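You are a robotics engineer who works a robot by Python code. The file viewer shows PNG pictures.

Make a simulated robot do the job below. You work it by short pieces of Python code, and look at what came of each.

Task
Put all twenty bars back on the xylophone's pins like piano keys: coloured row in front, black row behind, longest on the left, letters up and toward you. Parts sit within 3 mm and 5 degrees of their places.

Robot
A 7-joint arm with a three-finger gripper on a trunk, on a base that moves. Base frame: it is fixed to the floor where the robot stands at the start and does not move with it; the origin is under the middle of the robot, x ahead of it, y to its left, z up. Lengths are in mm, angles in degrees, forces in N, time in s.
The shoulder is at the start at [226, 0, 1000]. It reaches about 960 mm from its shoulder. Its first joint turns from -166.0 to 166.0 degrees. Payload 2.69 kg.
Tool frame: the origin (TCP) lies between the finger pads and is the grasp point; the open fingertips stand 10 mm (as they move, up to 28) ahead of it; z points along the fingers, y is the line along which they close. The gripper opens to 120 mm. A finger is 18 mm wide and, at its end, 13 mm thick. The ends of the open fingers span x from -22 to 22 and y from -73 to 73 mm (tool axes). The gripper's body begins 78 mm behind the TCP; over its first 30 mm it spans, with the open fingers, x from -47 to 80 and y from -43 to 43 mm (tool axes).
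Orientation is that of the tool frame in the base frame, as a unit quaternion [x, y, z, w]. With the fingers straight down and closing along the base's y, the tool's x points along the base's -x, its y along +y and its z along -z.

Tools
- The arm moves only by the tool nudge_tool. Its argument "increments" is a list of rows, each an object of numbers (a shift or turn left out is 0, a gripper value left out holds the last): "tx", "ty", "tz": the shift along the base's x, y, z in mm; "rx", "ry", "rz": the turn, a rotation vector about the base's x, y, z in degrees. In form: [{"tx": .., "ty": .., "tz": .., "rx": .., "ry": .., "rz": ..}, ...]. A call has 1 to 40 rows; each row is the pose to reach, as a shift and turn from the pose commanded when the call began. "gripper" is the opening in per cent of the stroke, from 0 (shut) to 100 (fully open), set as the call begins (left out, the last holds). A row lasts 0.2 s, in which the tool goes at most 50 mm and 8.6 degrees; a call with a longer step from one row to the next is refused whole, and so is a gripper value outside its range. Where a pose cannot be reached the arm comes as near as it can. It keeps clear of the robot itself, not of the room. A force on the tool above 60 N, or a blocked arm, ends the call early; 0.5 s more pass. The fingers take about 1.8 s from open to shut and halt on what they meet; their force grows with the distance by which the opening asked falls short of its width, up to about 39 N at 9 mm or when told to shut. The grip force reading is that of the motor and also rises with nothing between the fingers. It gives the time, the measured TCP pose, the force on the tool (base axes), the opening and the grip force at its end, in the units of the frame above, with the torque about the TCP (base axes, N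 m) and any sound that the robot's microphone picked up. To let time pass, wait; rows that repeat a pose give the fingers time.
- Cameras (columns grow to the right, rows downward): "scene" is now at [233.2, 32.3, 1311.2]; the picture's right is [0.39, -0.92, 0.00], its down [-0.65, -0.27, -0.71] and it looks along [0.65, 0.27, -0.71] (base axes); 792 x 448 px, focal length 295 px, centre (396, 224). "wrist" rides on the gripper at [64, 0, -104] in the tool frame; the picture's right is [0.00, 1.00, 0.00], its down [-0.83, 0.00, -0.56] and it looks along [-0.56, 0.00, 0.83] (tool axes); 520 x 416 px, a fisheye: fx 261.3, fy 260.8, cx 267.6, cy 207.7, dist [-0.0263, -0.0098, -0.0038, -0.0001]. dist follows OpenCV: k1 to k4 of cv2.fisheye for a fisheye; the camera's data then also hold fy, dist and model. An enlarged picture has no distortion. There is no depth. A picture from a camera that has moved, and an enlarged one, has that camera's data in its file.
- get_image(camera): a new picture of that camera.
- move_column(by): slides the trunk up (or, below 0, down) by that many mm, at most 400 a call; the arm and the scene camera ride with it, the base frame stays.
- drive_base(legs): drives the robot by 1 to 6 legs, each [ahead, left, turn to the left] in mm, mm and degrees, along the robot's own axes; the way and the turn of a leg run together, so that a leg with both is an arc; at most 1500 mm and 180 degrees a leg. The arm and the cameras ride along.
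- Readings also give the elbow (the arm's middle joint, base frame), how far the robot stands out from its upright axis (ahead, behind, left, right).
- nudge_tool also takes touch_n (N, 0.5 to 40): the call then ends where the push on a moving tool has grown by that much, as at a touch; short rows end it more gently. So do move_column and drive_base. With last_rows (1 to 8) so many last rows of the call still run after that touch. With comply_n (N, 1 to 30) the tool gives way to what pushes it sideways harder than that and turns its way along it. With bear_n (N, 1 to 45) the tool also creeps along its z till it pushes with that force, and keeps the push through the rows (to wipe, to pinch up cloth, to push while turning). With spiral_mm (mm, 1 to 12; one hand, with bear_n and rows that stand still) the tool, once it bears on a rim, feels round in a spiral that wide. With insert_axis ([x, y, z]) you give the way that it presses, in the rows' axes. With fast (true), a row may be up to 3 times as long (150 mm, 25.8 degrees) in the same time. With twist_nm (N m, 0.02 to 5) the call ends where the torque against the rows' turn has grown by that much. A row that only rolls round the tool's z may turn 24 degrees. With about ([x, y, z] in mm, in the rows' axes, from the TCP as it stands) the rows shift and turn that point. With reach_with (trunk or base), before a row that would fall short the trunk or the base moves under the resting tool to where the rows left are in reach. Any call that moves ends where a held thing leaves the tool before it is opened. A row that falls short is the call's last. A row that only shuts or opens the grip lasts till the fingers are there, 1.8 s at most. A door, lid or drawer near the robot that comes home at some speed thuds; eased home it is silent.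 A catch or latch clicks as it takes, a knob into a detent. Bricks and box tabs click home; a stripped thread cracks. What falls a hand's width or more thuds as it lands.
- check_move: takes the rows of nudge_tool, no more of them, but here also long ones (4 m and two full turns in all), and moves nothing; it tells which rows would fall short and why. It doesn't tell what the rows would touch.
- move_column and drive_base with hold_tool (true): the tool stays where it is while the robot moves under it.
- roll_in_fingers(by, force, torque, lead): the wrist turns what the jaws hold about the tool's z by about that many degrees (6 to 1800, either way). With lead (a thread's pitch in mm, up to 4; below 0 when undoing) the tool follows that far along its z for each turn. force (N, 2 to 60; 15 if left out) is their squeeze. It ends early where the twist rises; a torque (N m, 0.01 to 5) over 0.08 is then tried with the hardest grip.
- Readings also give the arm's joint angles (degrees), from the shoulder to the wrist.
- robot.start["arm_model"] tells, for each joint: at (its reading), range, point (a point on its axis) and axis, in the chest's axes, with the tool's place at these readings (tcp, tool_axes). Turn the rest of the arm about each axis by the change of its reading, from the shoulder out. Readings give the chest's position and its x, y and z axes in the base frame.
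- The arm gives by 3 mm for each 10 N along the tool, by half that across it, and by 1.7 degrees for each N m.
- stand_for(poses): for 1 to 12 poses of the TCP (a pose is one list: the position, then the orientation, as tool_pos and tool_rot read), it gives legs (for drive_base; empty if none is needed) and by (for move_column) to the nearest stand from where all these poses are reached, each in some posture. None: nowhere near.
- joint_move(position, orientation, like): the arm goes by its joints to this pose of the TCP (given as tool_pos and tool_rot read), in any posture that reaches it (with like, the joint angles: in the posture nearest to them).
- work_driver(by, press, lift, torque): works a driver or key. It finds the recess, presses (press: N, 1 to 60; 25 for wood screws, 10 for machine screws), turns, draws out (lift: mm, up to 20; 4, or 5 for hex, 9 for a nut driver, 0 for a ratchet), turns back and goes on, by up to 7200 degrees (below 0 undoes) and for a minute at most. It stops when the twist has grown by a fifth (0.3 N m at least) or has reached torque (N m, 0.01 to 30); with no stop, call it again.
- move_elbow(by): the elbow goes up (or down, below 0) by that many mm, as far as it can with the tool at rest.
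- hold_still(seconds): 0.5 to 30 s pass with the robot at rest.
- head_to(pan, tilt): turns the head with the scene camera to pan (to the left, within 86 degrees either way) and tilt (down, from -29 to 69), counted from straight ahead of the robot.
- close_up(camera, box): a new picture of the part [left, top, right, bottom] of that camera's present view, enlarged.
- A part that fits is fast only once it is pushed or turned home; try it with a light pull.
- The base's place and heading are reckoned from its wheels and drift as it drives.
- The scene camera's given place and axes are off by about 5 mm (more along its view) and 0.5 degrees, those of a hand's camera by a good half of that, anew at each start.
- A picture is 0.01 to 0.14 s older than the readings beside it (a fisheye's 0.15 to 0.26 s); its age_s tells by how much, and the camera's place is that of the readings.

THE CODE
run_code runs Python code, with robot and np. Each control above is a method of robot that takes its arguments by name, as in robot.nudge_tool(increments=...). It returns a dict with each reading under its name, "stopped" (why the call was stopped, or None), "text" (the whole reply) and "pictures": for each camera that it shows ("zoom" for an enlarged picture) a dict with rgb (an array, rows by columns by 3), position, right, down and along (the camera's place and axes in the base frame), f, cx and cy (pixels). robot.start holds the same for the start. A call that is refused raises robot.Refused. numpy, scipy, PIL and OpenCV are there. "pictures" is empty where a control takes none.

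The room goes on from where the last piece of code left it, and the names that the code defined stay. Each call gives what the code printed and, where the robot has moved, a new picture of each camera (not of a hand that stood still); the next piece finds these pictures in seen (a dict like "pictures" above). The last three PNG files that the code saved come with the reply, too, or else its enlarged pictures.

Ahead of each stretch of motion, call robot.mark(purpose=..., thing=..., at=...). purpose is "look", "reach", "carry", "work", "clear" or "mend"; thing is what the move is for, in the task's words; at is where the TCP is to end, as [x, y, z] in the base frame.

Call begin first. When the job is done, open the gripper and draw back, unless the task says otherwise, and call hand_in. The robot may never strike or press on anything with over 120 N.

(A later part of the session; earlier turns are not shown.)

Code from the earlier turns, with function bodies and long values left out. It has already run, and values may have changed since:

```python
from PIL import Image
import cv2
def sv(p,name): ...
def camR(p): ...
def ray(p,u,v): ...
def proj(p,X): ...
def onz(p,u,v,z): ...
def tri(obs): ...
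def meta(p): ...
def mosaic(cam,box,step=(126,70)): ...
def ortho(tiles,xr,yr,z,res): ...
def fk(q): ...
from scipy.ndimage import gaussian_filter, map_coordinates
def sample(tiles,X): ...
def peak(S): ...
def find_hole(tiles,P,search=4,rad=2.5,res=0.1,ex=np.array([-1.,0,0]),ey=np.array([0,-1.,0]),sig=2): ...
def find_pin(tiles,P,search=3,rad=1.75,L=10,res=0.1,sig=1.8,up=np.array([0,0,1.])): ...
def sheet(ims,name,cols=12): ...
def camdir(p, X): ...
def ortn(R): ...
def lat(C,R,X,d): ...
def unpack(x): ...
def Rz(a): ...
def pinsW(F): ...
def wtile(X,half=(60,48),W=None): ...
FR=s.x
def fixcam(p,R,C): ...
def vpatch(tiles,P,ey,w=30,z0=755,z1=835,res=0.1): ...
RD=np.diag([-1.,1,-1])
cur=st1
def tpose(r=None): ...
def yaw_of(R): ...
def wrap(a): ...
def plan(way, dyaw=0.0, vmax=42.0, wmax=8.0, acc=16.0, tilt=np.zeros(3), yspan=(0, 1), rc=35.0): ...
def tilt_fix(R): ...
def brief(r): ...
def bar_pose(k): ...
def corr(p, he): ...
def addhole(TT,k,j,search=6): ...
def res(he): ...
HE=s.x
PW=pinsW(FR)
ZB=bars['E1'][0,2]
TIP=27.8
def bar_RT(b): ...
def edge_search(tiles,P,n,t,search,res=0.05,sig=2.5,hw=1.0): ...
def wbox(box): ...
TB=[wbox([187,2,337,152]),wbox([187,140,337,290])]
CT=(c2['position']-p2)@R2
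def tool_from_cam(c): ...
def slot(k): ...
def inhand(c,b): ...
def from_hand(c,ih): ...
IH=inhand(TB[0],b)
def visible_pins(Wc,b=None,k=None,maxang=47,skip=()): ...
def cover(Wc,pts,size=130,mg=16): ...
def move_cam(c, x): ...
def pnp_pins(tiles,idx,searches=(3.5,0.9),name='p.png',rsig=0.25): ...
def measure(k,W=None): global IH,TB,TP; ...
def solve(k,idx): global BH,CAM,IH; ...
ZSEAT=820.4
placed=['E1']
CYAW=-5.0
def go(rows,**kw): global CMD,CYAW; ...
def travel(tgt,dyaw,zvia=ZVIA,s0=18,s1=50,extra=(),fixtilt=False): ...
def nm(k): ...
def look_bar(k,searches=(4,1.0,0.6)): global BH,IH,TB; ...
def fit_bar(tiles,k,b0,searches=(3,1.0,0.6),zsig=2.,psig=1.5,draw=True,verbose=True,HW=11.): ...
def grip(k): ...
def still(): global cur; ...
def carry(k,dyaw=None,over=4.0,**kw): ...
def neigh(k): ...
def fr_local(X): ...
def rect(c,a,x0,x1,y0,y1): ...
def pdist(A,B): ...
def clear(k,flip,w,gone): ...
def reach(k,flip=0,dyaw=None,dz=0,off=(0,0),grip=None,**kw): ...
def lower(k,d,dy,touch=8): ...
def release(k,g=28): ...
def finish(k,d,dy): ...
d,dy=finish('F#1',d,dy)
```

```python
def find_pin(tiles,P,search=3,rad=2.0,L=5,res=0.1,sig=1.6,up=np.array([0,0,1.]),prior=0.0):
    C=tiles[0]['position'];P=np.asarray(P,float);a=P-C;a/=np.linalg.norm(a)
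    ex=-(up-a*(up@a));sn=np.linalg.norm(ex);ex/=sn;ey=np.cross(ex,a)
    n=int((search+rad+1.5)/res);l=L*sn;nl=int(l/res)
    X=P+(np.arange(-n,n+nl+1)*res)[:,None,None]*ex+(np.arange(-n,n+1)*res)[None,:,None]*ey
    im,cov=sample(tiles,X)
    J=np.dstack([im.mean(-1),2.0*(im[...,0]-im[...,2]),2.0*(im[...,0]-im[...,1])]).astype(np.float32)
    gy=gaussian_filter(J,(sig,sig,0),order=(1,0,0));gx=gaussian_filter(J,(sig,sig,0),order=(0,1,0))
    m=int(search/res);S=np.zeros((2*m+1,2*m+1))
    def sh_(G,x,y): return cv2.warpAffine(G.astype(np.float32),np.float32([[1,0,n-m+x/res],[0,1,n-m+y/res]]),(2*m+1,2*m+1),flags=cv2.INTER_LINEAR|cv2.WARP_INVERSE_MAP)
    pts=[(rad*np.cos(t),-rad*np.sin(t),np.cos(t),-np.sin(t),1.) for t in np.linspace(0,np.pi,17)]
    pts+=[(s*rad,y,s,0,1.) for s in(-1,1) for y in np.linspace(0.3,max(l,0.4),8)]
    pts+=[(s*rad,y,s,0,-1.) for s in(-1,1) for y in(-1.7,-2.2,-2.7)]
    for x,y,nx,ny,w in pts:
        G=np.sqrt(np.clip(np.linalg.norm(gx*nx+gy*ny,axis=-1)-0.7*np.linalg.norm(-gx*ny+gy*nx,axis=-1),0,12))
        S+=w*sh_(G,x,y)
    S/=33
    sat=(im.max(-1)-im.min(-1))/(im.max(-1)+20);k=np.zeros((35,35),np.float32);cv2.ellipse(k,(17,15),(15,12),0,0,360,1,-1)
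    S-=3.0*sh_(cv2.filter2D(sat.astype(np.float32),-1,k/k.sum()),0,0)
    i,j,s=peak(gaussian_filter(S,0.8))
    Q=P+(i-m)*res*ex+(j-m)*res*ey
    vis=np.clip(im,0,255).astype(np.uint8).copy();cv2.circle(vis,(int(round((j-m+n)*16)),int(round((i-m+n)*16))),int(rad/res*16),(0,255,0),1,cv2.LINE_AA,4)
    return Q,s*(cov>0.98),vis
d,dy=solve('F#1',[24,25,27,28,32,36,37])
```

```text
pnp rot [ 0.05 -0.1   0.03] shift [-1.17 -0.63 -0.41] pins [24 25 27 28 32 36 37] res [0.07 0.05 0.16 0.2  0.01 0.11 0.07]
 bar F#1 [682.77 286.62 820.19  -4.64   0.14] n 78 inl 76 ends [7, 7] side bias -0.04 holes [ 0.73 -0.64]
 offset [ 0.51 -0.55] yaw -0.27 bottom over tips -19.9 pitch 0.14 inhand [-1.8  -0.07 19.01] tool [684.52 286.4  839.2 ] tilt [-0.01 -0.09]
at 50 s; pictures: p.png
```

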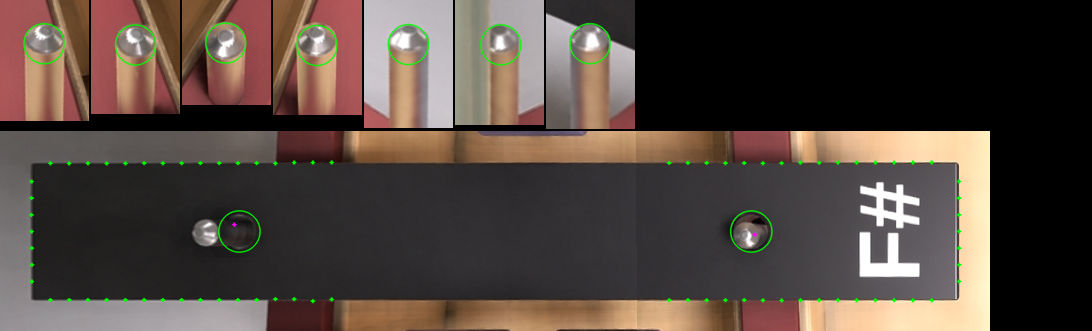

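```python
import inspect
_fp=find_pin
def find_pin(tiles,P,search=3,rad=2.0,L=5,res=0.1,sig=1.6,up=np.array([0,0,1.])):
    C=tiles[0]['position'];P=np.asarray(P,float);a=P-C;a/=np.linalg.norm(a)
    ex=-(up-a*(up@a));sn=np.linalg.norm(ex);ex/=sn;ey=np.cross(ex,a)
    n=int((search+rad+1.5)/res);l=L*sn;nl=int(l/res)
    X=P+(np.arange(-n,n+nl+1)*res)[:,None,None]*ex+(np.arange(-n,n+1)*res)[None,:,None]*ey
    im,cov=sample(tiles,X)
    J=np.dstack([im.mean(-1),2.0*(im[...,0]-im[...,2]),2.0*(im[...,0]-im[...,1])]).astype(np.float32)
    gy=gaussian_filter(J,(sig,sig,0),order=(1,0,0));gx=gaussian_filter(J,(sig,sig,0),order=(0,1,0))
    m=int(search/res);S=np.zeros((2*m+1,2*m+1))
    def sh_(G,x,y): return cv2.warpAffine(G.astype(np.float32),np.float32([[1,0,n-m+x/res],[0,1,n-m+y/res]]),(2*m+1,2*m+1),flags=cv2.INTER_LINEAR|cv2.WARP_INVERSE_MAP)
    pts=[(rad*np.cos(t),-rad*np.sin(t),np.cos(t),-np.sin(t),1.) for t in np.linspace(0,np.pi,17)]
    pts+=[(s*rad,y,s,0,1.) for s in(-1,1) for y in np.linspace(0.3,max(l,0.4),8)]
    coarse=search>1
    if coarse: pts+=[(s*rad,y,s,0,-1.) for s in(-1,1) for y in(-1.7,-2.2,-2.7)]
    for x,y,nx,ny,w in pts:
        G=np.sqrt(np.clip(np.linalg.norm(gx*nx+gy*ny,axis=-1)-0.7*np.linalg.norm(-gx*ny+gy*nx,axis=-1),0,12 if coarse else 40))
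        S+=w*sh_(G,x,y)
    S/=33
    if coarse:
        sat=(im.max(-1)-im.min(-1))/(im.max(-1)+20);k=np.zeros((35,35),np.float32);cv2.ellipse(k,(17,15),(15,12),0,0,360,1,-1)
        S-=3.0*sh_(cv2.filter2D(sat.astype(np.float32),-1,k/k.sum()),0,0)-0.6
    i,j,s=peak(gaussian_filter(S,0.8))
    Q=P+(i-m)*res*ex+(j-m)*res*ey
    vis=np.clip(im,0,255).astype(np.uint8).copy();cv2.circle(vis,(int(round((j-m+n)*16)),int(round((i-m+n)*16))),int(rad/res*16),(0,255,0),1,cv2.LINE_AA,4)
    return Q,s*(cov>0.98),vis
pnp_pins.__defaults__=((3.5,0.7),'p.png',0.2)
d,dy=solve('F#1',[24,25,27,28,32,36,37])
placed.append('F#1');DEPTH=8.0
def pick(k,**kw):
    reach(k,**kw);look_bar(k)
    assert abs(IH[0][1])<2.8 and 6<TIP-IH[0][2]<10.5 and abs(IH[0][0])<5,IH
    grip(k)
pick('G#1');d,dy=carry('G#1')
```

```text
pnp rot [-0.07  0.27  0.03] shift [-0.41 -0.38 -0.65] pins [24 25 27 28 32 36 37] res [0.07 0.01 0.1  0.15 0.06 0.11 0.02]
 bar F#1 [682.77 286.62 820.33  -4.65   0.5 ] n 78 inl 76 ends [7, 7] side bias -0.04 holes [ 0.73 -0.64]
 offset [ 0.51 -0.55] yaw -0.26 bottom over tips -19.7 pitch 0.50 inhand [-1.8  -0.07 19.02] tool [684.64 286.45 839.34] tilt [-0.13  0.28]
G#1 15 rows, turn -77 every row is in reach
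t 53.3 [548.2 472.1 795.9] yaw 98.03 tilt [-0.17  0.15] F [-0.1, 1.0, -0.4] M [0.03, -0.01, -0.03] w 33.0 0.1 q [10.2, 106.1, -90.1, 136.9, 101.3, -78.3, 27.3] elb [727.7, 162.7, 1101.0] 
   vs cmd [-0.51  0.36 -2.74] 0.16
 bar G#1 [548.13 471.98 778.69  97.95  -0.13] n 73 inl 73 ends [7, 7] side bias 0.00 holes [-0.04  0.01]
 in hand [-0.44 -0.98 18.99] yaw 0.02 grip depth 8.8 seen-map [-0.58  0.24 -0.15] 0.08
t 54.3 [548.2 472.1 795.8] yaw 98.03 tilt [-0.17  0.15] F [0.6, -1.0, 0.9] M [0.0, 0.0, -0.01] w 22.1 22.5 q [10.2, 106.1, -90.1, 136.9, 101.3, -78.3, 27.3] elb [727.7, 162.7, 1101.0] 
 bar G#1 [547.11 472.38 778.89  98.36   0.02] n 74 inl 72 ends [7, 7] side bias 0.01 holes [-0.   -0.02]
 in hand [-0.97 -0.03 18.69] yaw -0.38 grip depth 9.1 seen-map [-1.61  0.63  0.05] 0.49
G#1 16 rows, turn -103 every row is in reach
t 57.9 [686.2 318.1 861.3] yaw -5.39 tilt [-0.22  0.13] F [0.0, -0.1, 0.2] M [0.03, 0.03, -0.02] w 22.1 22.6 q [47.1, 104.8, -78.3, 133.9, 108.8, -88.1, 93.0] elb [637.0, -39.7, 1097.4] 
   vs cmd [ 1.15  0.03 -1.46] -0.10
   still F [0.0, 0.5, -0.6] [0.0, 0.0, -0.02] [686.1, 318.2, 861.7]
 pnp rot [-0.02  0.02  0.06] shift [ 0.74 -1.37 -0.14] pins [12 15 16 17 23 24 25 29 30 33 34 36 37 38] res [0.02 0.01 0.01 0.02 0.03 0.02 0.03 0.08 0.05 0.05 0.19 0.11 0.02 0.03]
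 bar G#1 [686.72 317.53 842.36  -4.91  -0.15] n 74 inl 64 ends [5, 7] side bias -0.00 holes [0.23 0.23]
 offset [-0.71  0.41] yaw -0.00 bottom over tips 2.3 pitch -0.15 inhand [-0.98 -0.09 19.07] tool [685.8  317.75 861.43] tilt [-0.13  0.14]
at 58 s; pictures: scene, wrist, b.png, p.png
```

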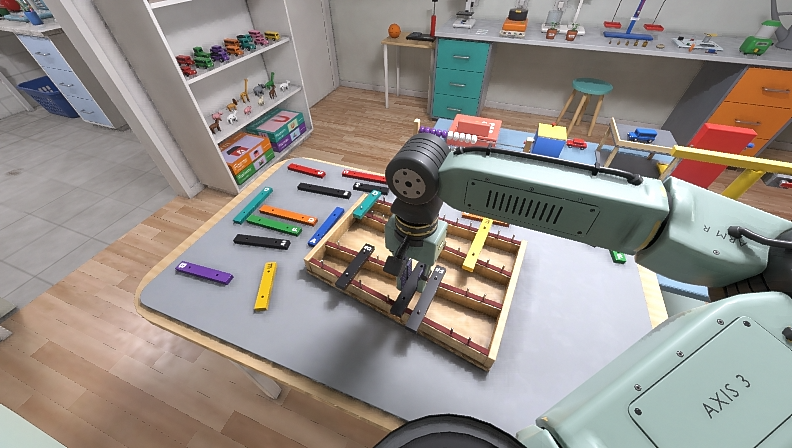

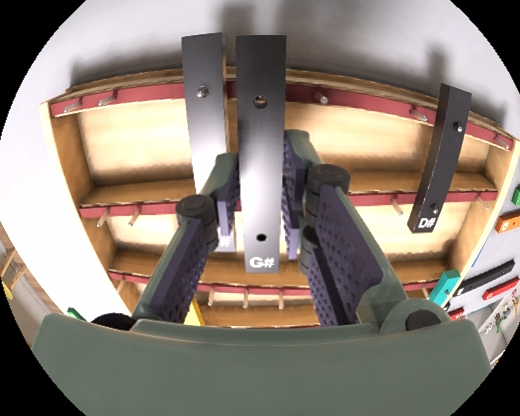

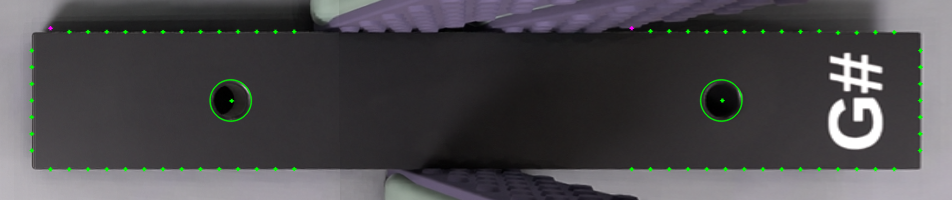

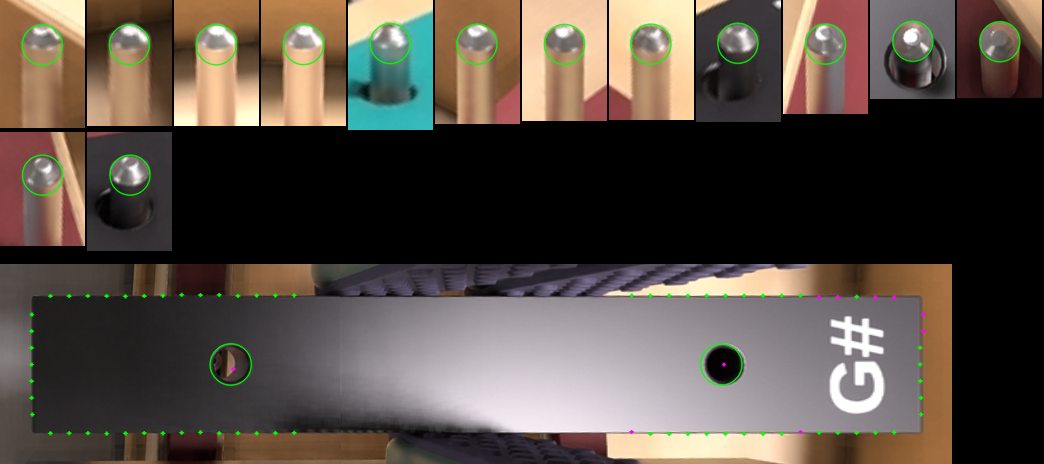

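```python
carry.__defaults__=(None,5.0)
d,dy=finish('G#1',d,dy);print(cur['text'][-300:])
```

```text
t 59.9 [684.5 318.1 852.7] yaw -5.16 tilt [-0. -0.] F [0.5, 1.2, 0.4] M [0.06, 0.0, -0.03] w 22.1 22.7 q [47.2, 104.1, -79.6, 134.7, 107.2, -87.3, 93.4] elb [639.7, -43.4, 1091.2] 
   vs cmd [-0.18 -0.39  1.81] 0.17
t 60.4 [684.4 318.3 852.5] yaw -5.16 tilt [-0. -0.] F [-1.0, 1.4, 3.7] M [-0.04, -0.02, -0.01] w 33.1 0.0 q [47.1, 104.1, -79.7, 134.7, 107.2, -87.3, 93.5] elb [639.7, -43.4, 1091.2] 
 pnp rot [ 0.02 -0.06 -0.08] shift [-0.67 -1.24 -0.31] pins [12 23 24 25 29 30 33 34 36 37] res [0.01 0.03 0.03 0.04 0.05 0.05 0.03 0.22 0.06 0.01]
 bar G#1 [685.34 317.91 823.88  -4.66  -4.56] n 57 inl 50 ends [3, 7] side bias -0.01 holes [-0.36 -1.27]
 offset [0.67 0.04] yaw -0.25 bottom over tips -16.2 pitch -4.56 inhand [-1.09  0.14 27.06] tool [684.26 317.87 850.94] tilt [0.02 0.04]
NOT SEATED G#1 top 823.88
tool's z of: [80.0, -270.0]
trunk travel left (down, up): [-578.0, 35.0]
robot x, y, heading: [153.7, 191.4, -0.2]
stands out: [584.0, 306.0, 306.0, 306.0]
chest position: [277.7, 191.7, 998.7]
chest axes: [[1.0, -0.0027, 0.0001], [0.0027, 1.0, 0.0], [-0.0001, 0.0, 1.0]]
head pan, tilt: [22.7, 45.1]
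at 60 s; pictures: scene, wrist, p.png
```

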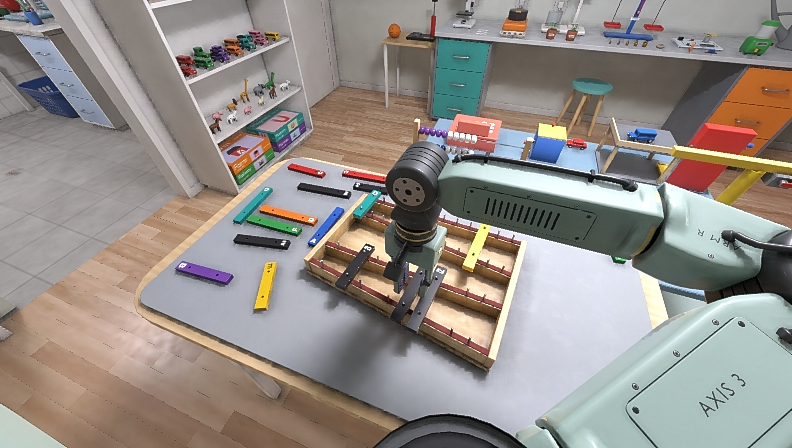

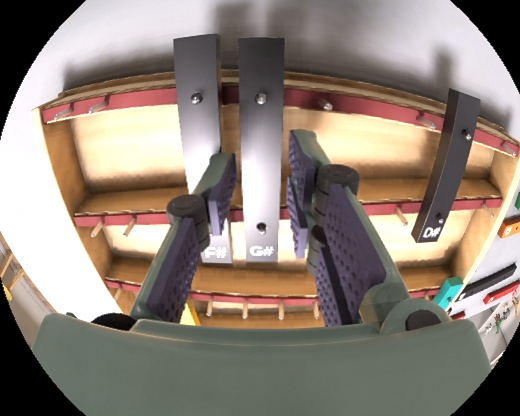

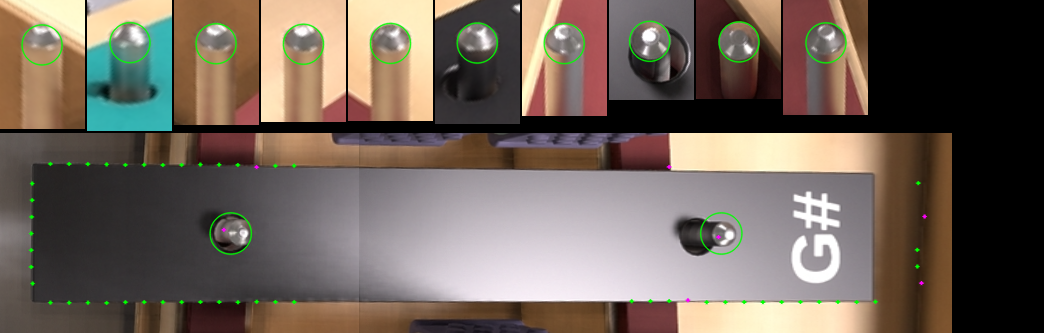

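```python
def seat_check(k,fresh=True):
    global TB,TP,CAM,BH,IDX
    if fresh:
        W=robot.get_image(camera='wrist')['pictures']['wrist'];Wc=corr(W,HE);IDX=visible_pins(Wc,from_hand(Wc,IH),k)
        TB=[wbox([187,2,337,152]),wbox([187,140,337,290])];TP=[wbox(bx) for bx in cover(Wc,PW[IDX])]
    x,ims=pnp_pins(TP,IDX);TT=[move_cam(t,x) for t in TB];CAM=TT[0]
    b,vis=fit_bar(TT,k,[*slot(k)[:2],ZSEAT,FR[3],0],searches=(2,1,.6));BH=b;Image.fromarray(vis).save('p.png')
    d=slot(k)-b[:3];ok=abs(b[2]-ZSEAT)<0.8 and abs(b[4])<0.7 and np.hypot(*d[:2])<1.3
    print('SEATED' if ok else 'NOT SEATED',k,'top %.2f'%b[2],d[:2],'tips z %.1f'%(tool_from_cam(CAM)[0][2]-TIP))
    if ok and k not in placed: placed.append(k)
    return ok
def release(k,g=28):
    robot.mark(purpose='clear',thing=nm(k),at=cur['tool_pos'])
    go([{}],gripper=g);return seat_check(k)
still();seat_check('G#1')
z=robot.close_up(camera='scene',box=[350,250,482,324.67])['pictures']['zoom'];sv(z,'z.png')
```

```text
still F [0.7, 1.9, 2.7] [-0.03, 0.04, -0.02] [684.4, 318.3, 852.5]
 pnp rot [-0.04  0.   -0.08] shift [-0.59 -1.27 -0.4 ] pins [12 23 24 25 29 30 33 34 36 37] res [0.   0.02 0.02 0.03 0.06 0.05 0.06 0.21 0.07 0.01]
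 bar G#1 [685.72 317.52 820.03  -5.04  -0.31] n 74 inl 67 ends [4, 7] side bias -0.01 holes [ 0.69 -1.27]
SEATED G#1 top 820.03 [0.29 0.43] tips z 823.0
at 61 s; pictures: scene, wrist, p.png, z.png
```

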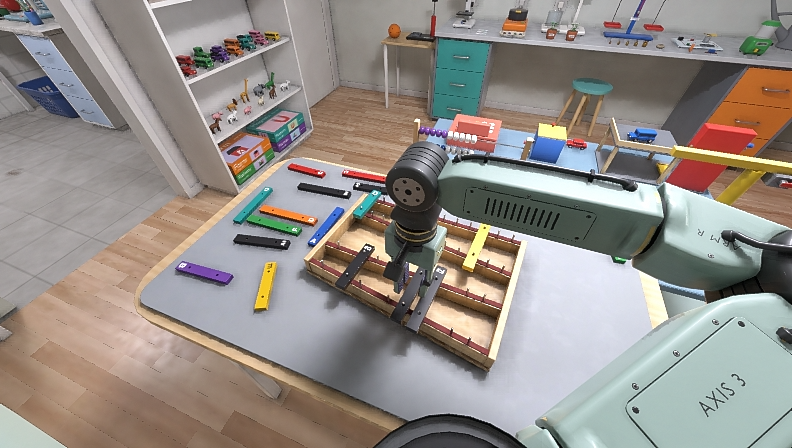

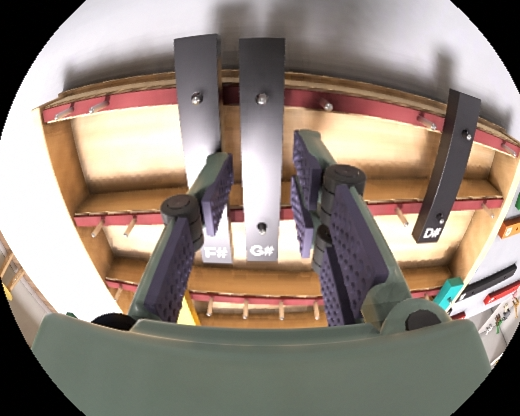

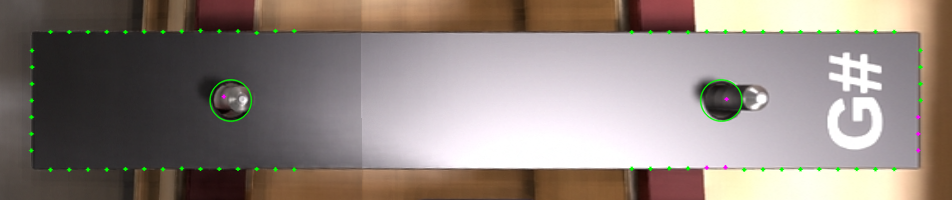

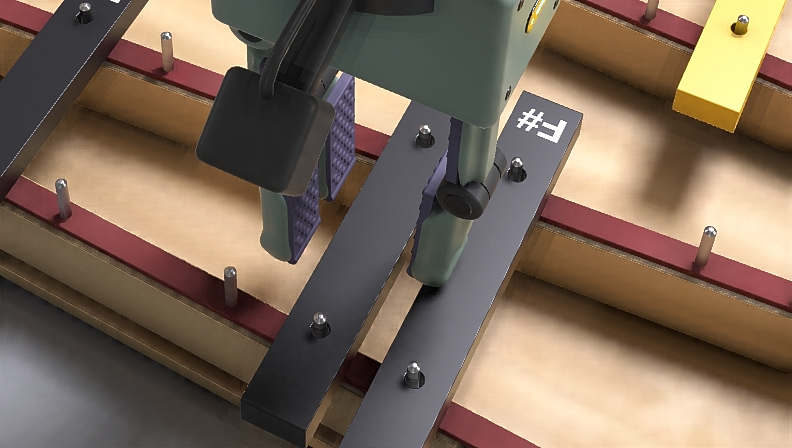

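```python
DEPTH=6.8
def lower(k,d,dy,touch=8):
    ztop=BH[2];depth=TIP-IH[0][2]
    zend=ZSEAT+(depth+4.4 if neigh(k) else 1.2)
    if k in('C1','G2'): zend=max(zend,818+depth)
    D=ztop-zend;free=max(0,ztop-12-828.0)
    zs=[-min(free*0.3,1.5),-min(free*0.7,3.5)] if free>1 else [0]
    step=2.
    while zs[-1]>-D+0.01:
        zs.append(max(-D,zs[-1]-step));step=min(step+0.7,4.5)
    rows=[dict(tx=float(d[0]),ty=float(d[1]),tz=float(z),rz=float(dy)) for z in zs]
    go(rows,touch_n=touch);return cur['stopped']
def pick(k,**kw):
    reach(k,**kw);look_bar(k)
    assert abs(IH[0][1])<2.8 and 5<TIP-IH[0][2]<9.3 and abs(IH[0][0])<5,IH
    grip(k)
pick('C#1');d,dy=carry('C#1')
```

```text
C#1 17 rows, turn 77 every row is in reach
t 64.8 [1022.6   38.6  799.5] yaw 71.45 tilt [-0.25 -0.04] F [0.1, -0.4, 0.0] M [-0.01, -0.01, 0.01] w 33.1 0.0 q [42.1, 89.9, -84.2, 58.3, 86.6, -95.0, -55.4] elb [669.2, -24.9, 1002.2] 
   vs cmd [-1.83 -1.07 -0.34] 0.08
 bar C#1 [1025.27   37.56  777.62   71.38   -0.63] n 90 inl 84 ends [7, 7] side bias -0.00 holes [ 0.48 -0.  ]
 in hand [-0.73 -0.44 21.21] yaw -0.06 grip depth 6.6 seen-map [ 0.84 -2.11 -1.22] 0.02
t 65.9 [1022.6   38.6  799.3] yaw 71.45 tilt [-0.25 -0.04] F [0.2, 0.9, 0.4] M [-0.03, -0.01, -0.02] w 22.0 22.9 q [42.1, 89.9, -84.2, 58.3, 86.6, -95.0, -55.4] elb [669.2, -24.9, 1002.2] 
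 bar C#1 [1024.88   37.6   777.83   71.4    -0.61] n 89 inl 83 ends [7, 7] side bias -0.00 holes [0.53 0.01]
 in hand [-0.64 -0.07 20.8 ] yaw -0.08 grip depth 7.0 seen-map [ 0.45 -2.07 -1.01] 0.04
C#1 15 rows, turn -76 every row is in reach
t 69.4 [675.3 190.3 864.7] yaw -5.04 tilt [-0.11  0.12] F [-1.1, -0.2, -0.7] M [0.02, 0.0, 0.0] w 22.0 22.8 q [72.6, 102.6, -74.9, 139.9, 109.6, -90.1, 73.8] elb [516.1, -129.6, 1087.3] 
   vs cmd [ 0.87 -0.24 -1.17] -0.06
   still F [0.0, -1.0, -0.7] [0.01, 0.0, 0.01] [675.3, 190.4, 864.9]
 pnp rot [-0.02  0.08  0.01] shift [-0.72 -0.3  -0.55] pins [12 13 18 19 26 27 28 33 34] res [0.06 0.08 0.03 0.03 0.01 0.05 0.06 0.04 0.16]
 bar C#1 [676.8  189.39 844.16  -4.93  -0.31] n 90 inl 79 ends [4, 7] side bias -0.01 holes [0.36 0.22]
 offset [-1.74  1.03] yaw 0.02 bottom over tips 4.1 pitch -0.31 inhand [-0.99 -0.08 20.53] tool [675.89 189.65 864.69] tilt [-0.24  0.18]
at 70 s; pictures: scene, wrist, b.png, p.png
```

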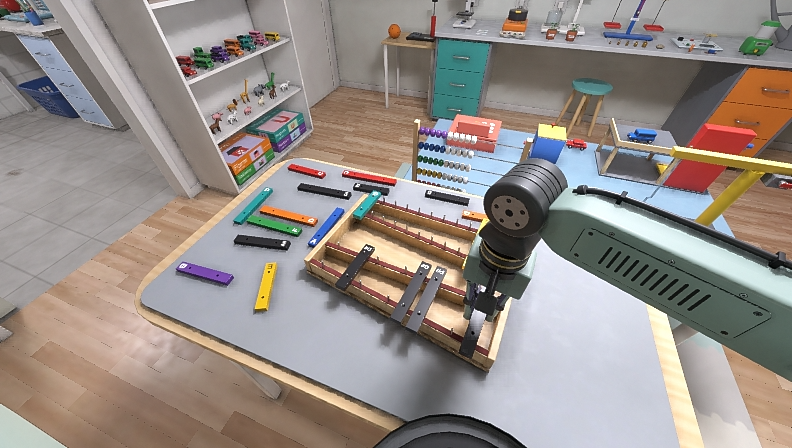

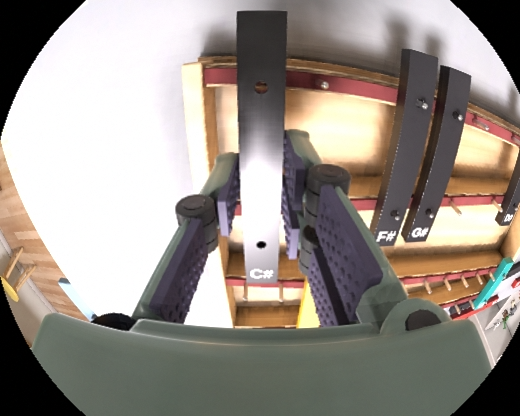

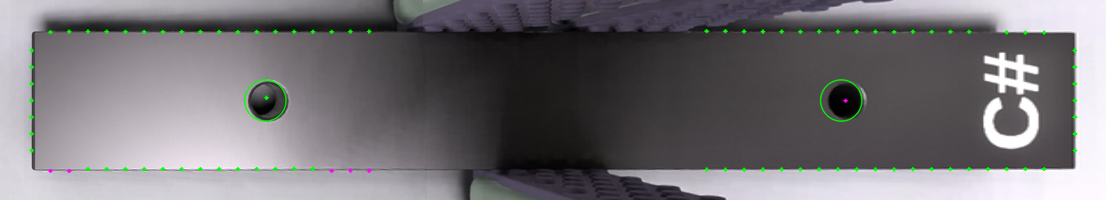

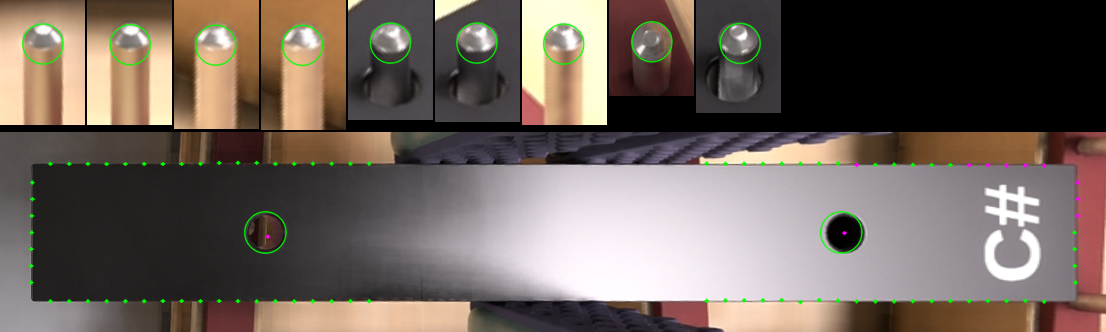

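```python
d[0]-=0.2
d,dy=finish('C#1',d,dy)
```

```text
t 71.9 [672.1 192.2 843.9] yaw -5.04 tilt [-0.23  0.01] F [0.4, -0.6, 0.1] M [0.01, 0.0, 0.04] w 22.0 23.3 q [72.3, 101.4, -78.2, 141.4, 106.1, -88.6, 74.9] elb [517.0, -130.9, 1078.9] 
   vs cmd [-0.65  0.7   0.94] -0.06
t 72.4 [671.9 192.4 843.7] yaw -4.81 tilt [0.   0.11] F [0.8, -0.2, -0.2] M [0.0, -0.02, 0.0] w 33.0 0.1 q [72.4, 101.2, -78.2, 141.3, 106.3, -88.6, 74.6] elb [516.9, -134.4, 1078.7] 
 pnp rot [0.03 0.12 0.02] shift [0.09 0.02 0.05] pins [26 27 28 33 34] res [0.04 0.05 0.02 0.02 0.04]
 bar C#1 [674.5  190.92 820.24  -4.89  -0.21] n 90 inl 87 ends [7, 7] side bias -0.01 holes [ 0.03 -0.94]
SEATED C#1 top 820.24 [ 0.56 -0.51] tips z 815.6
at 72 s; pictures: scene, wrist, p.png
```

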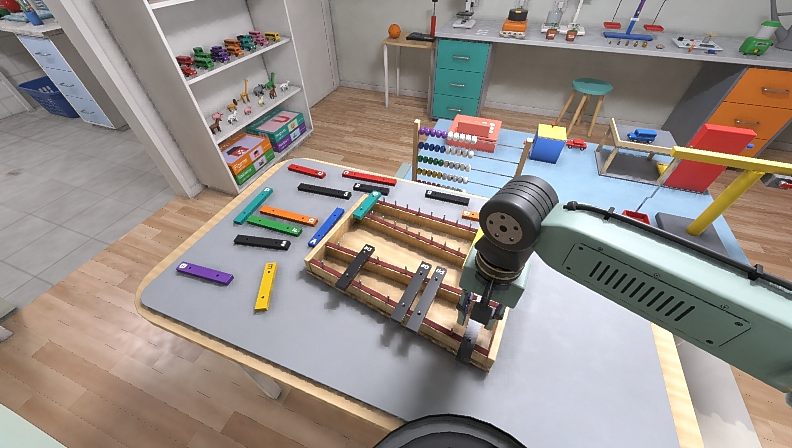

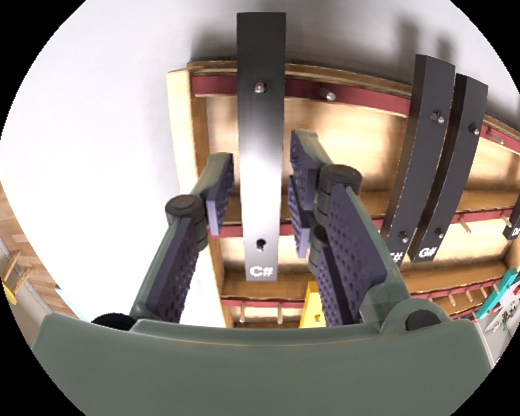

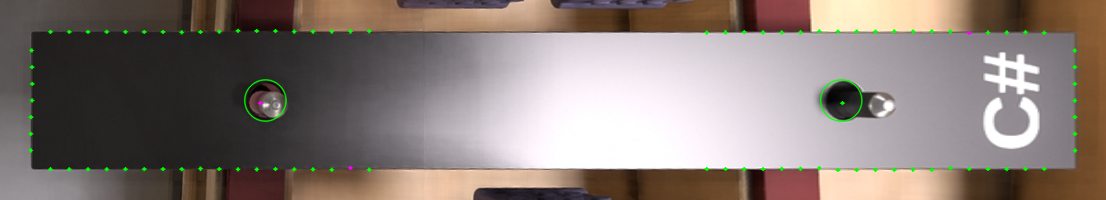

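```python
pick('D2',s1=65);d,dy=carry('D2',s0=45)
```

```text
D2 18 rows, turn 100 every row is in reach
t 76.5 [985.5 223.4 800. ] yaw 94.46 tilt [-0.08  0.08] F [-0.5, -0.1, 0.3] M [-0.01, -0.02, 0.0] w 33.0 0.1 q [34.9, 90.2, -85.8, 76.4, 89.2, -94.3, -53.3] elb [694.3, 13.0, 1009.7] 
   vs cmd [ 0.22 -0.34  0.16] -0.22
 bar D2 [987.36 224.38 777.2   94.82   0.13] n 60 inl 54 ends [7, 5] side bias 0.00 holes [ 0.02 -0.09]
 in hand [-0.5   1.16 23.19] yaw -0.23 grip depth 4.6 seen-map [ 2.08  0.64 -1.64] 0.15
Traceback (most recent call last):
  File "code42", line 1, in <module>
    pick('D2',s1=65);d,dy=carry('D2',s0=45)
    ~~~~^^^^^^^^^^^^
  File "code40", line 16, in pick
    assert abs(IH[0][1])<2.8 and 5<TIP-IH[0][2]<9.3 and abs(IH[0][0])<5,IH
           ^^^^^^^^^^^^^^^^^^^^^^^^^^^^^^^^^^^^^^^^^^^^^^^^^^^^^^^^^^^^
AssertionError: (array([-0.5 ,  1.16, 23.19]), array([[-1.,  0.,  0.],
       [ 0.,  1.,  0.],
       [-0.,  0., -1.]]))
at 76 s; pictures: scene, wrist, b.png
```

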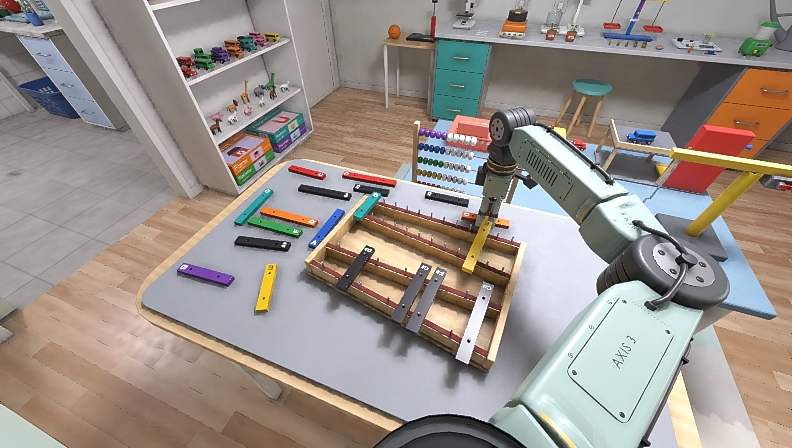

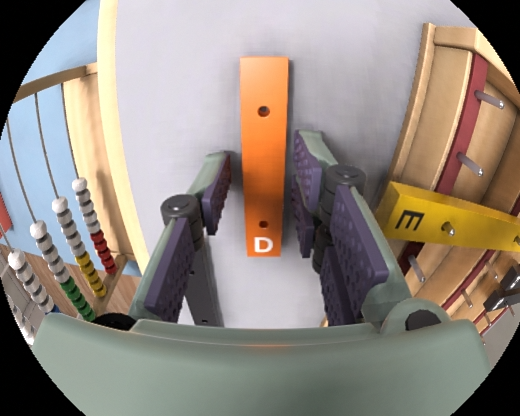

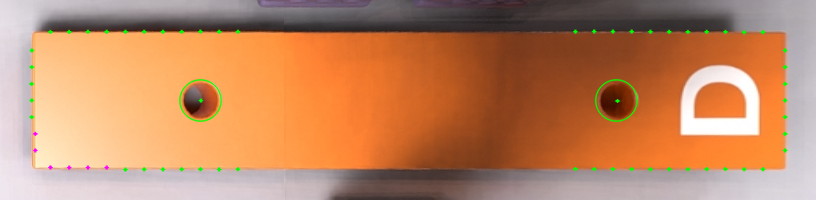

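```python
def trim():
    R=Rz(CYAW)@RD;v=R@np.array([0,IH[0][1],0]);v[2]=-(DEPTH-0.3-(TIP-IH[0][2]));go([dict(tx=float(v[0]),ty=float(v[1]),tz=float(v[2]))])
def pick(k,**kw):
    reach(k,**kw);look_bar(k)
    assert abs(IH[0][1])<3.5 and 2<TIP-IH[0][2]<9.5 and abs(IH[0][0])<5,IH
    if TIP-IH[0][2]<5.2 or abs(IH[0][1])>2.2: trim()
    grip(k)
DEPTH=7.1
trim();grip('D2');d,dy=carry('D2',s0=55)
```

```text
t 77.1 [984.1 223.1 798.9] yaw 94.46 tilt [-0.16 -0.01] F [0.0, 0.0, -0.6] M [-0.04, -0.04, -0.04] w 33.0 0.0 q [35.2, 90.0, -85.8, 77.0, 89.0, -94.1, -53.1] elb [693.1, 9.5, 1010.0] 
   vs cmd [-0.09 -0.45  1.2 ] -0.15
t 78.1 [984.  223.  798.8] yaw 94.46 tilt [-0.16 -0.01] F [-0.2, -0.5, 0.0] M [0.04, 0.02, 0.03] w 21.9 22.6 q [35.2, 90.0, -85.8, 77.0, 89.0, -94.1, -53.1] elb [693.1, 9.5, 1010.0] 
 bar D2 [985.46 223.12 778.63  94.68   0.33] n 60 inl 53 ends [7, 5] side bias 0.01 holes [ 0.05 -0.24]
 in hand [-0.9  -0.09 19.1 ] yaw -0.20 grip depth 8.7 seen-map [ 0.18 -0.62 -0.21] -0.00
D2 17 rows, turn -100 every row is in reach
t 81.9 [870.  413.4 864.9] yaw -5.04 tilt [-0. -0.] F [-0.4, 0.1, -0.5] M [-0.01, -0.01, 0.0] w 21.9 22.5 q [22.5, 98.7, -84.7, 92.7, 99.0, -94.8, 75.8] elb [718.8, 89.8, 1064.5] 
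   vs cmd [-0.06 -1.25  0.72] 0.07
   still F [-0.1, -0.4, -0.6] [0.03, 0.01, 0.02] [870.0, 413.1, 865.2]
 pnp rot [-0.1  -0.03 -0.01] shift [-0.92  0.91 -0.53] pins [ 3  4  5 11 17 18 19 21 22 23] res [0.01 0.01 0.03 0.15 0.08 0.01 0.09 0.05 0.03 0.05]
 bar D2 [871.21 413.57 844.73  -4.81  -0.11] n 60 inl 56 ends [7, 7] side bias 0.01 holes [ 0.01 -0.29]
 offset [-0.26  0.91] yaw -0.10 bottom over tips 4.7 pitch -0.11 inhand [-0.84 -0.09 19.08] tool [870.41 413.73 863.81] tilt [0.01 0.06]
at 82 s; pictures: scene, wrist, b.png, p.png
```

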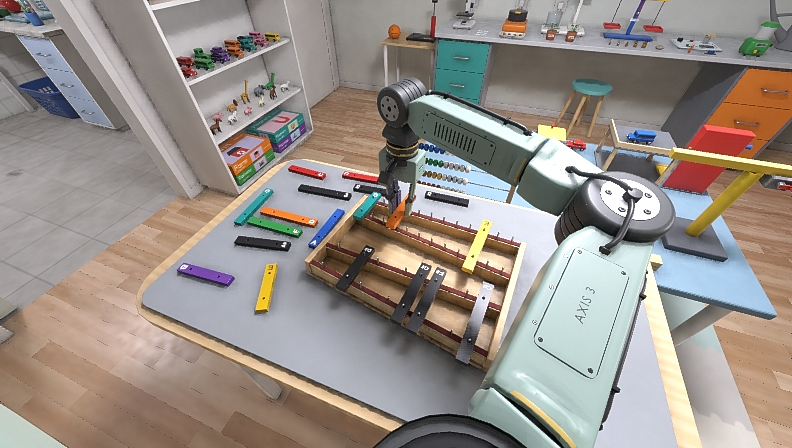

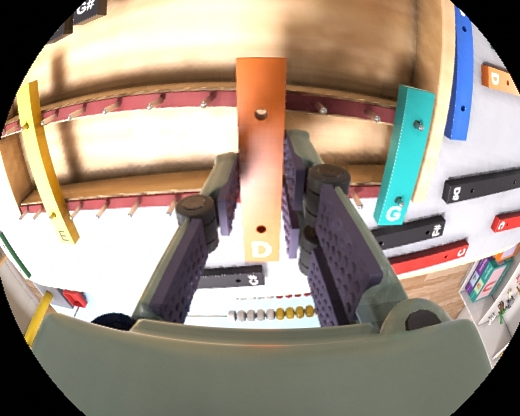

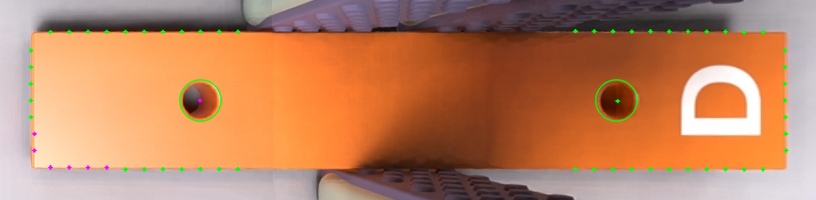

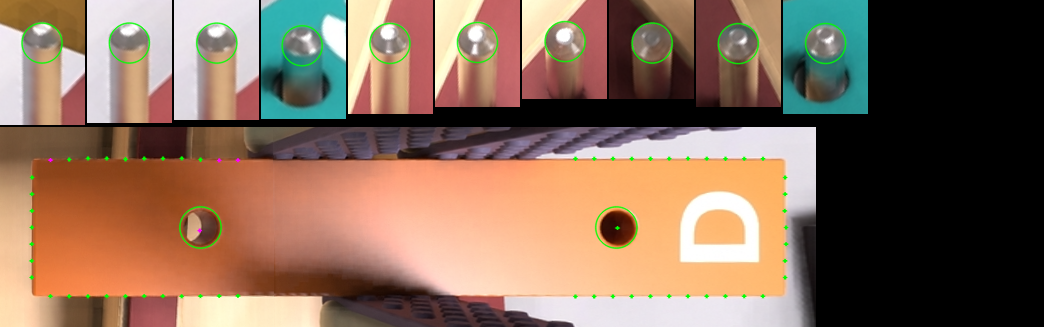

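```python
DEPTH=6.9
def pick(k,**kw):
    reach(k,**kw);look_bar(k)
    assert abs(IH[0][1])<3.5 and 3.3<TIP-IH[0][2]<9.5 and abs(IH[0][0])<5,IH
    grip(k)
d,dy=finish('D2',d,dy)
if 'D2' in placed: pick('C#2');d,dy=carry('C#2',s0=30)
```

```text
t 84.4 [870.6 415.5 840.4] yaw -5.04 tilt [-0. -0.] F [0.3, 0.4, -0.2] M [0.0, -0.01, -0.05] w 21.9 22.2 q [22.5, 97.2, -86.7, 93.4, 97.4, -92.8, 76.1] elb [721.5, 84.6, 1052.4] 
   vs cmd [ 0.82  0.32 -0.86] 0.15
t 85.2 [870.5 415.5 840.4] yaw -5.04 tilt [-0. -0.] F [0.0, -0.3, -1.1] M [0.0, 0.0, 0.03] w 33.3 0.0 q [22.5, 97.2, -86.7, 93.4, 97.4, -92.8, 76.1] elb [721.0, 86.2, 1052.0] 
 pnp rot [-0.11  0.12 -0.09] shift [-0.28  1.25 -0.18] pins [ 4  5  6 11 17 18 19 21 22 23] res [0.02 0.03 0.02 0.14 0.05 0.08 0.17 0.06 0.04 0.04]
 bar D2 [871.41 415.09 820.36  -4.89   0.05] n 60 inl 59 ends [7, 7] side bias 0.01 holes [-0.12 -1.16]
SEATED D2 top 820.36 [-0.46 -0.62] tips z 812.2
C#2 16 rows, turn 98 every row is in reach
t 88.9 [1029.4  339.   798.5] yaw 93.24 tilt [ 0.25 -0.07] F [-0.7, -0.6, 0.2] M [0.03, -0.03, 0.0] w 33.3 0.2 q [15.2, 90.9, -86.5, 56.3, 88.9, -93.3, -52.3] elb [738.5, 128.2, 1012.5] 
   vs cmd [ 0.22 -0.39 -1.24] 0.04
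 bar C#2 [1029.48  338.91  777.26   93.32   -0.63] n 62 inl 57 ends [7, 6] side bias -0.04 holes [ 0.35 -0.11]
 in hand [-0.06 -0.1  21.11] yaw -0.21 grip depth 6.7 seen-map [ 0.3  -0.47 -1.58] 0.12
t 89.9 [1029.2  339.1  798.4] yaw 93.32 tilt [ 0.25 -0.07] F [-0.5, -0.2, -0.3] M [0.0, 0.02, 0.0] w 22.0 22.4 q [15.3, 90.9, -86.5, 56.4, 88.9, -93.2, -52.3] elb [734.9, 125.8, 1013.8] 
 bar C#2 [1029.49  338.98  778.22   93.36   -0.49] n 62 inl 55 ends [7, 6] side bias -0.02 holes [ 0.35 -0.14]
 in hand [-0.01 -0.18 20.05] yaw -0.26 grip depth 7.7 seen-map [ 0.31 -0.41 -0.62] 0.17
C#2 17 rows, turn -98 every row is in reach
t 93.7 [694.6 415.1 864.6] yaw -5.04 tilt [-0.11  0.12] F [0.0, 0.1, -0.1] M [0.0, 0.02, 0.01] w 22.0 22.5 q [28.6, 103.6, -81.4, 124.2, 106.1, -89.3, 101.4] elb [700.3, 52.7, 1093.6] 
   vs cmd [ 0.37  1.32 -0.53] 0.12
   still F [-0.2, 0.3, -0.2] [-0.02, -0.01, 0.0] [694.7, 414.8, 865.0]
 pnp rot [-0.05  0.05 -0.04] shift [-1.3   0.07 -1.35] pins [13 14 15 18 19 20 26 27 28 31 35 36 38 39] res [0.03 0.03 0.03 0.02 0.03 0.05 0.03 0.09 0.04 0.08 0.03 0.09 0.15 0.03]
 bar C#2 [694.79 414.44 846.13  -4.92   0.16] n 62 inl 55 ends [4, 7] side bias 0.01 holes [0.03 0.84]
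 offset [-0.57 -0.84] yaw 0.01 bottom over tips 6.1 pitch 0.16 inhand [-0.11 -0.13 19.52] tool [694.73 414.58 865.65] tilt [-0.03  0.11]
at 94 s; pictures: scene, wrist, b.png, p.png
```

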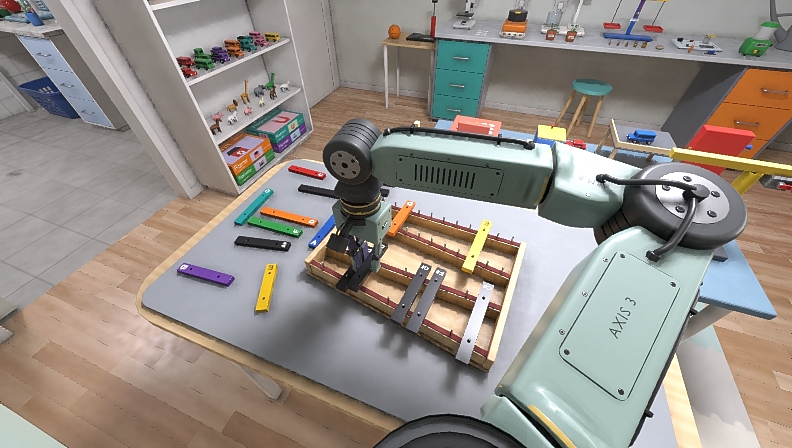

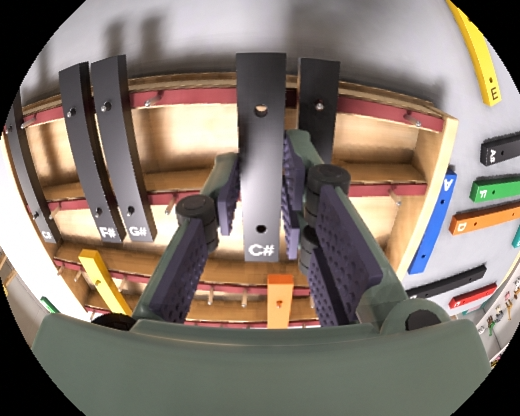

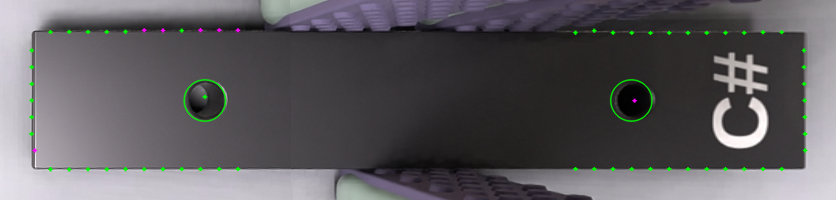

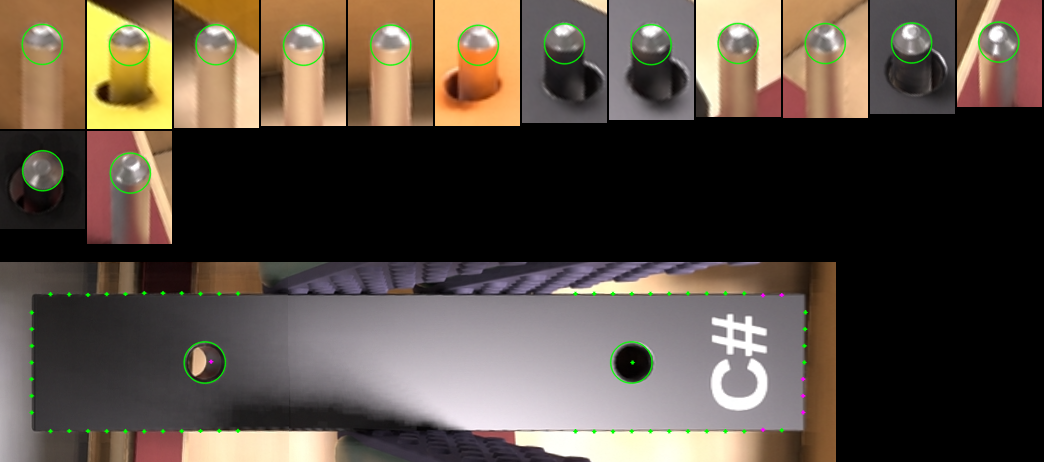

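```python
d,dy=finish('C#2',d,dy)
if 'C#2' in placed: pick('F2',flip=1);d,dy=carry('F2',dyaw=165,s0=30)
```

```text
t 95.8 [694.  414.1 852.1] yaw -4.93 tilt [-0.11  0.  ] F [0.0, 0.2, -1.1] M [0.01, 0.0, -0.02] w 22.0 22.6 q [28.8, 102.6, -83.0, 125.0, 104.3, -88.5, 101.7] elb [703.4, 52.4, 1090.1] 
   vs cmd [0.22 0.77 0.18] 0.18
t 96.6 [694.  414.1 852.1] yaw -4.93 tilt [-0.11  0.  ] F [-1.2, 0.1, 0.6] M [-0.02, -0.02, 0.01] w 33.3 0.1 q [28.8, 102.6, -83.0, 125.0, 104.3, -88.5, 101.7] elb [703.4, 52.4, 1090.1] 
 pnp rot [0.03 0.04 0.04] shift [-0.56 -0.25 -0.62] pins [14 15 26 27 28 31 35 36 38 39] res [0.01 0.07 0.04 0.08 0.04 0.02 0.05 0.08 0.15 0.05]
 bar C#2 [694.39 413.24 820.14  -5.38  -0.21] n 62 inl 58 ends [7, 7] side bias 0.00 holes [-0.42 -1.29]
SEATED C#2 top 820.14 [-0.16  0.36] tips z 823.7
F2 20 rows, turn 15 every row is in reach
t 101.0 [1008.7  -73.   798.6] yaw 9.52 tilt [0.1  0.24] F [-0.2, -0.4, 0.2] M [-0.03, -0.02, 0.0] w 33.3 0.1 q [46.9, 90.6, -85.2, 48.7, 87.4, -94.2, -8.1] elb [651.0, -46.3, 1009.5] 
   vs cmd [-1.23  0.88 -1.14] -0.13
 bar F2 [1008.18  -73.79  773.41 -170.36   -0.16] n 51 inl 47 ends [7, 7] side bias 0.03 holes [0.06 0.04]
 in hand [-0.31 -0.27 25.69] yaw -180.00 grip depth 2.1 seen-map [-1.74  0.09 -5.43] -0.01
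Traceback (most recent call last):
  File "code45", line 2, in <module>
    if 'C#2' in placed: pick('F2',flip=1);d,dy=carry('F2',dyaw=165,s0=30)
                        ~~~~^^^^^^^^^^^^^
  File "code44", line 5, in pick
    assert abs(IH[0][1])<3.5 and 3.3<TIP-IH[0][2]<9.5 and abs(IH[0][0])<5,IH
           ^^^^^^^^^^^^^^^^^^^^^^^^^^^^^^^^^^^^^^^^^^^^^^^^^^^^^^^^^^^^^^
AssertionError: (array([-0.31, -0.27, 25.69]), array([[ 1.,  0.,  0.],
       [ 0., -1.,  0.],
       [ 0., -0., -1.]]))
at 101 s; pictures: scene, wrist, p.png, b.png
```

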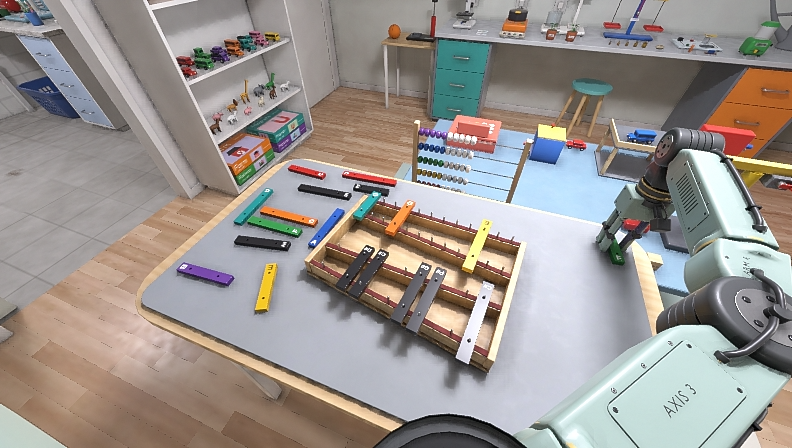

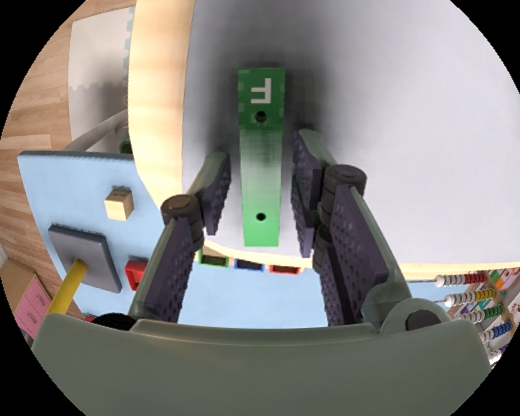

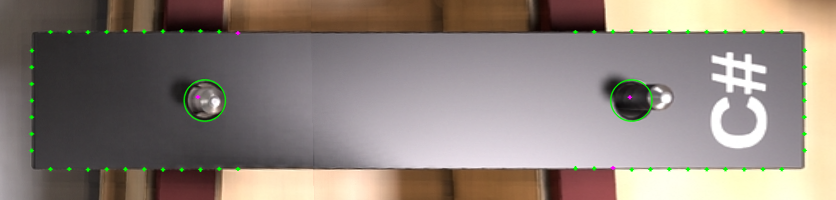

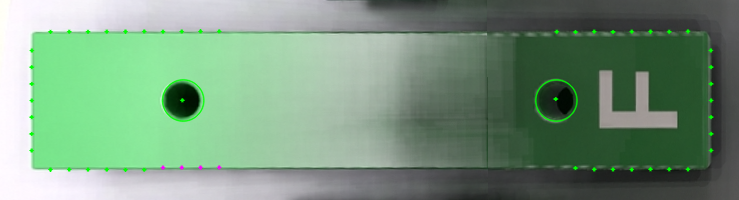

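```python
def pick(k,**kw):
    reach(k,**kw);look_bar(k)
    assert abs(IH[0][1])<3.5 and abs(cur['tool_pos'][2]-(ZB-DEPTH+TIP))<3 and abs(IH[0][0])<5,IH
    grip(k);assert 5<TIP-IH[0][2]<10
grip('F2');assert 5<TIP-IH[0][2]<10
d,dy=carry('F2',dyaw=165,s0=30)
```

```text
t 102.0 [1009.2  -74.1  799.4] yaw 9.52 tilt [0.1  0.12] F [-0.1, 0.3, -0.6] M [-0.04, 0.01, 0.01] w 22.1 22.4 q [46.9, 90.6, -85.1, 48.6, 87.4, -94.2, -8.1] elb [651.0, -46.3, 1009.5] 
 bar F2 [1009.49  -72.94  778.01 -170.1     0.03] n 52 inl 49 ends [7, 7] side bias -0.00 holes [-0.34 -0.15]
 in hand [ 0.08 -0.09 20.88] yaw 179.79 grip depth 6.9 seen-map [-0.44  0.94 -0.83] 0.25
F2 26 rows, turn 165 every row is in reach
t 107.6 [876.  477.5 866.6] yaw 174.73 tilt [ 0.23 -0.01] F [0.7, -0.4, 0.5] M [0.02, -0.02, 0.02] w 22.1 22.6 q [12.2, 94.7, -81.0, 84.2, 93.9, -99.1, -102.2] elb [734.7, 149.3, 1040.3] 
   vs cmd [-0.34 -0.66  0.65] -0.16
   still F [-0.8, 0.1, -0.3] [0.0, 0.0, 0.02] [876.2, 477.4, 866.7]
 pnp rot [ 0.12 -0.04 -0.03] shift [-0.01  0.6  -0.64] pins [ 6  7  8  9 11 17 18 19 26 27 31] res [0.04 0.11 0.15 0.15 0.07 0.02 0.05 0.11 0.09 0.07 0.13]
 bar F2 [875.07 477.59 844.51  -5.17  -0.32] n 52 inl 50 ends [7, 7] side bias -0.00 holes [0.89 0.27]
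 offset [1.36 0.65] yaw 0.26 bottom over tips 4.4 pitch -0.32 inhand [-1.09 -0.11 21.61] tool [876.11 477.3  866.12] tilt [ 0.21 -0.07]
at 108 s; pictures: scene, wrist, b.png, p.png
```

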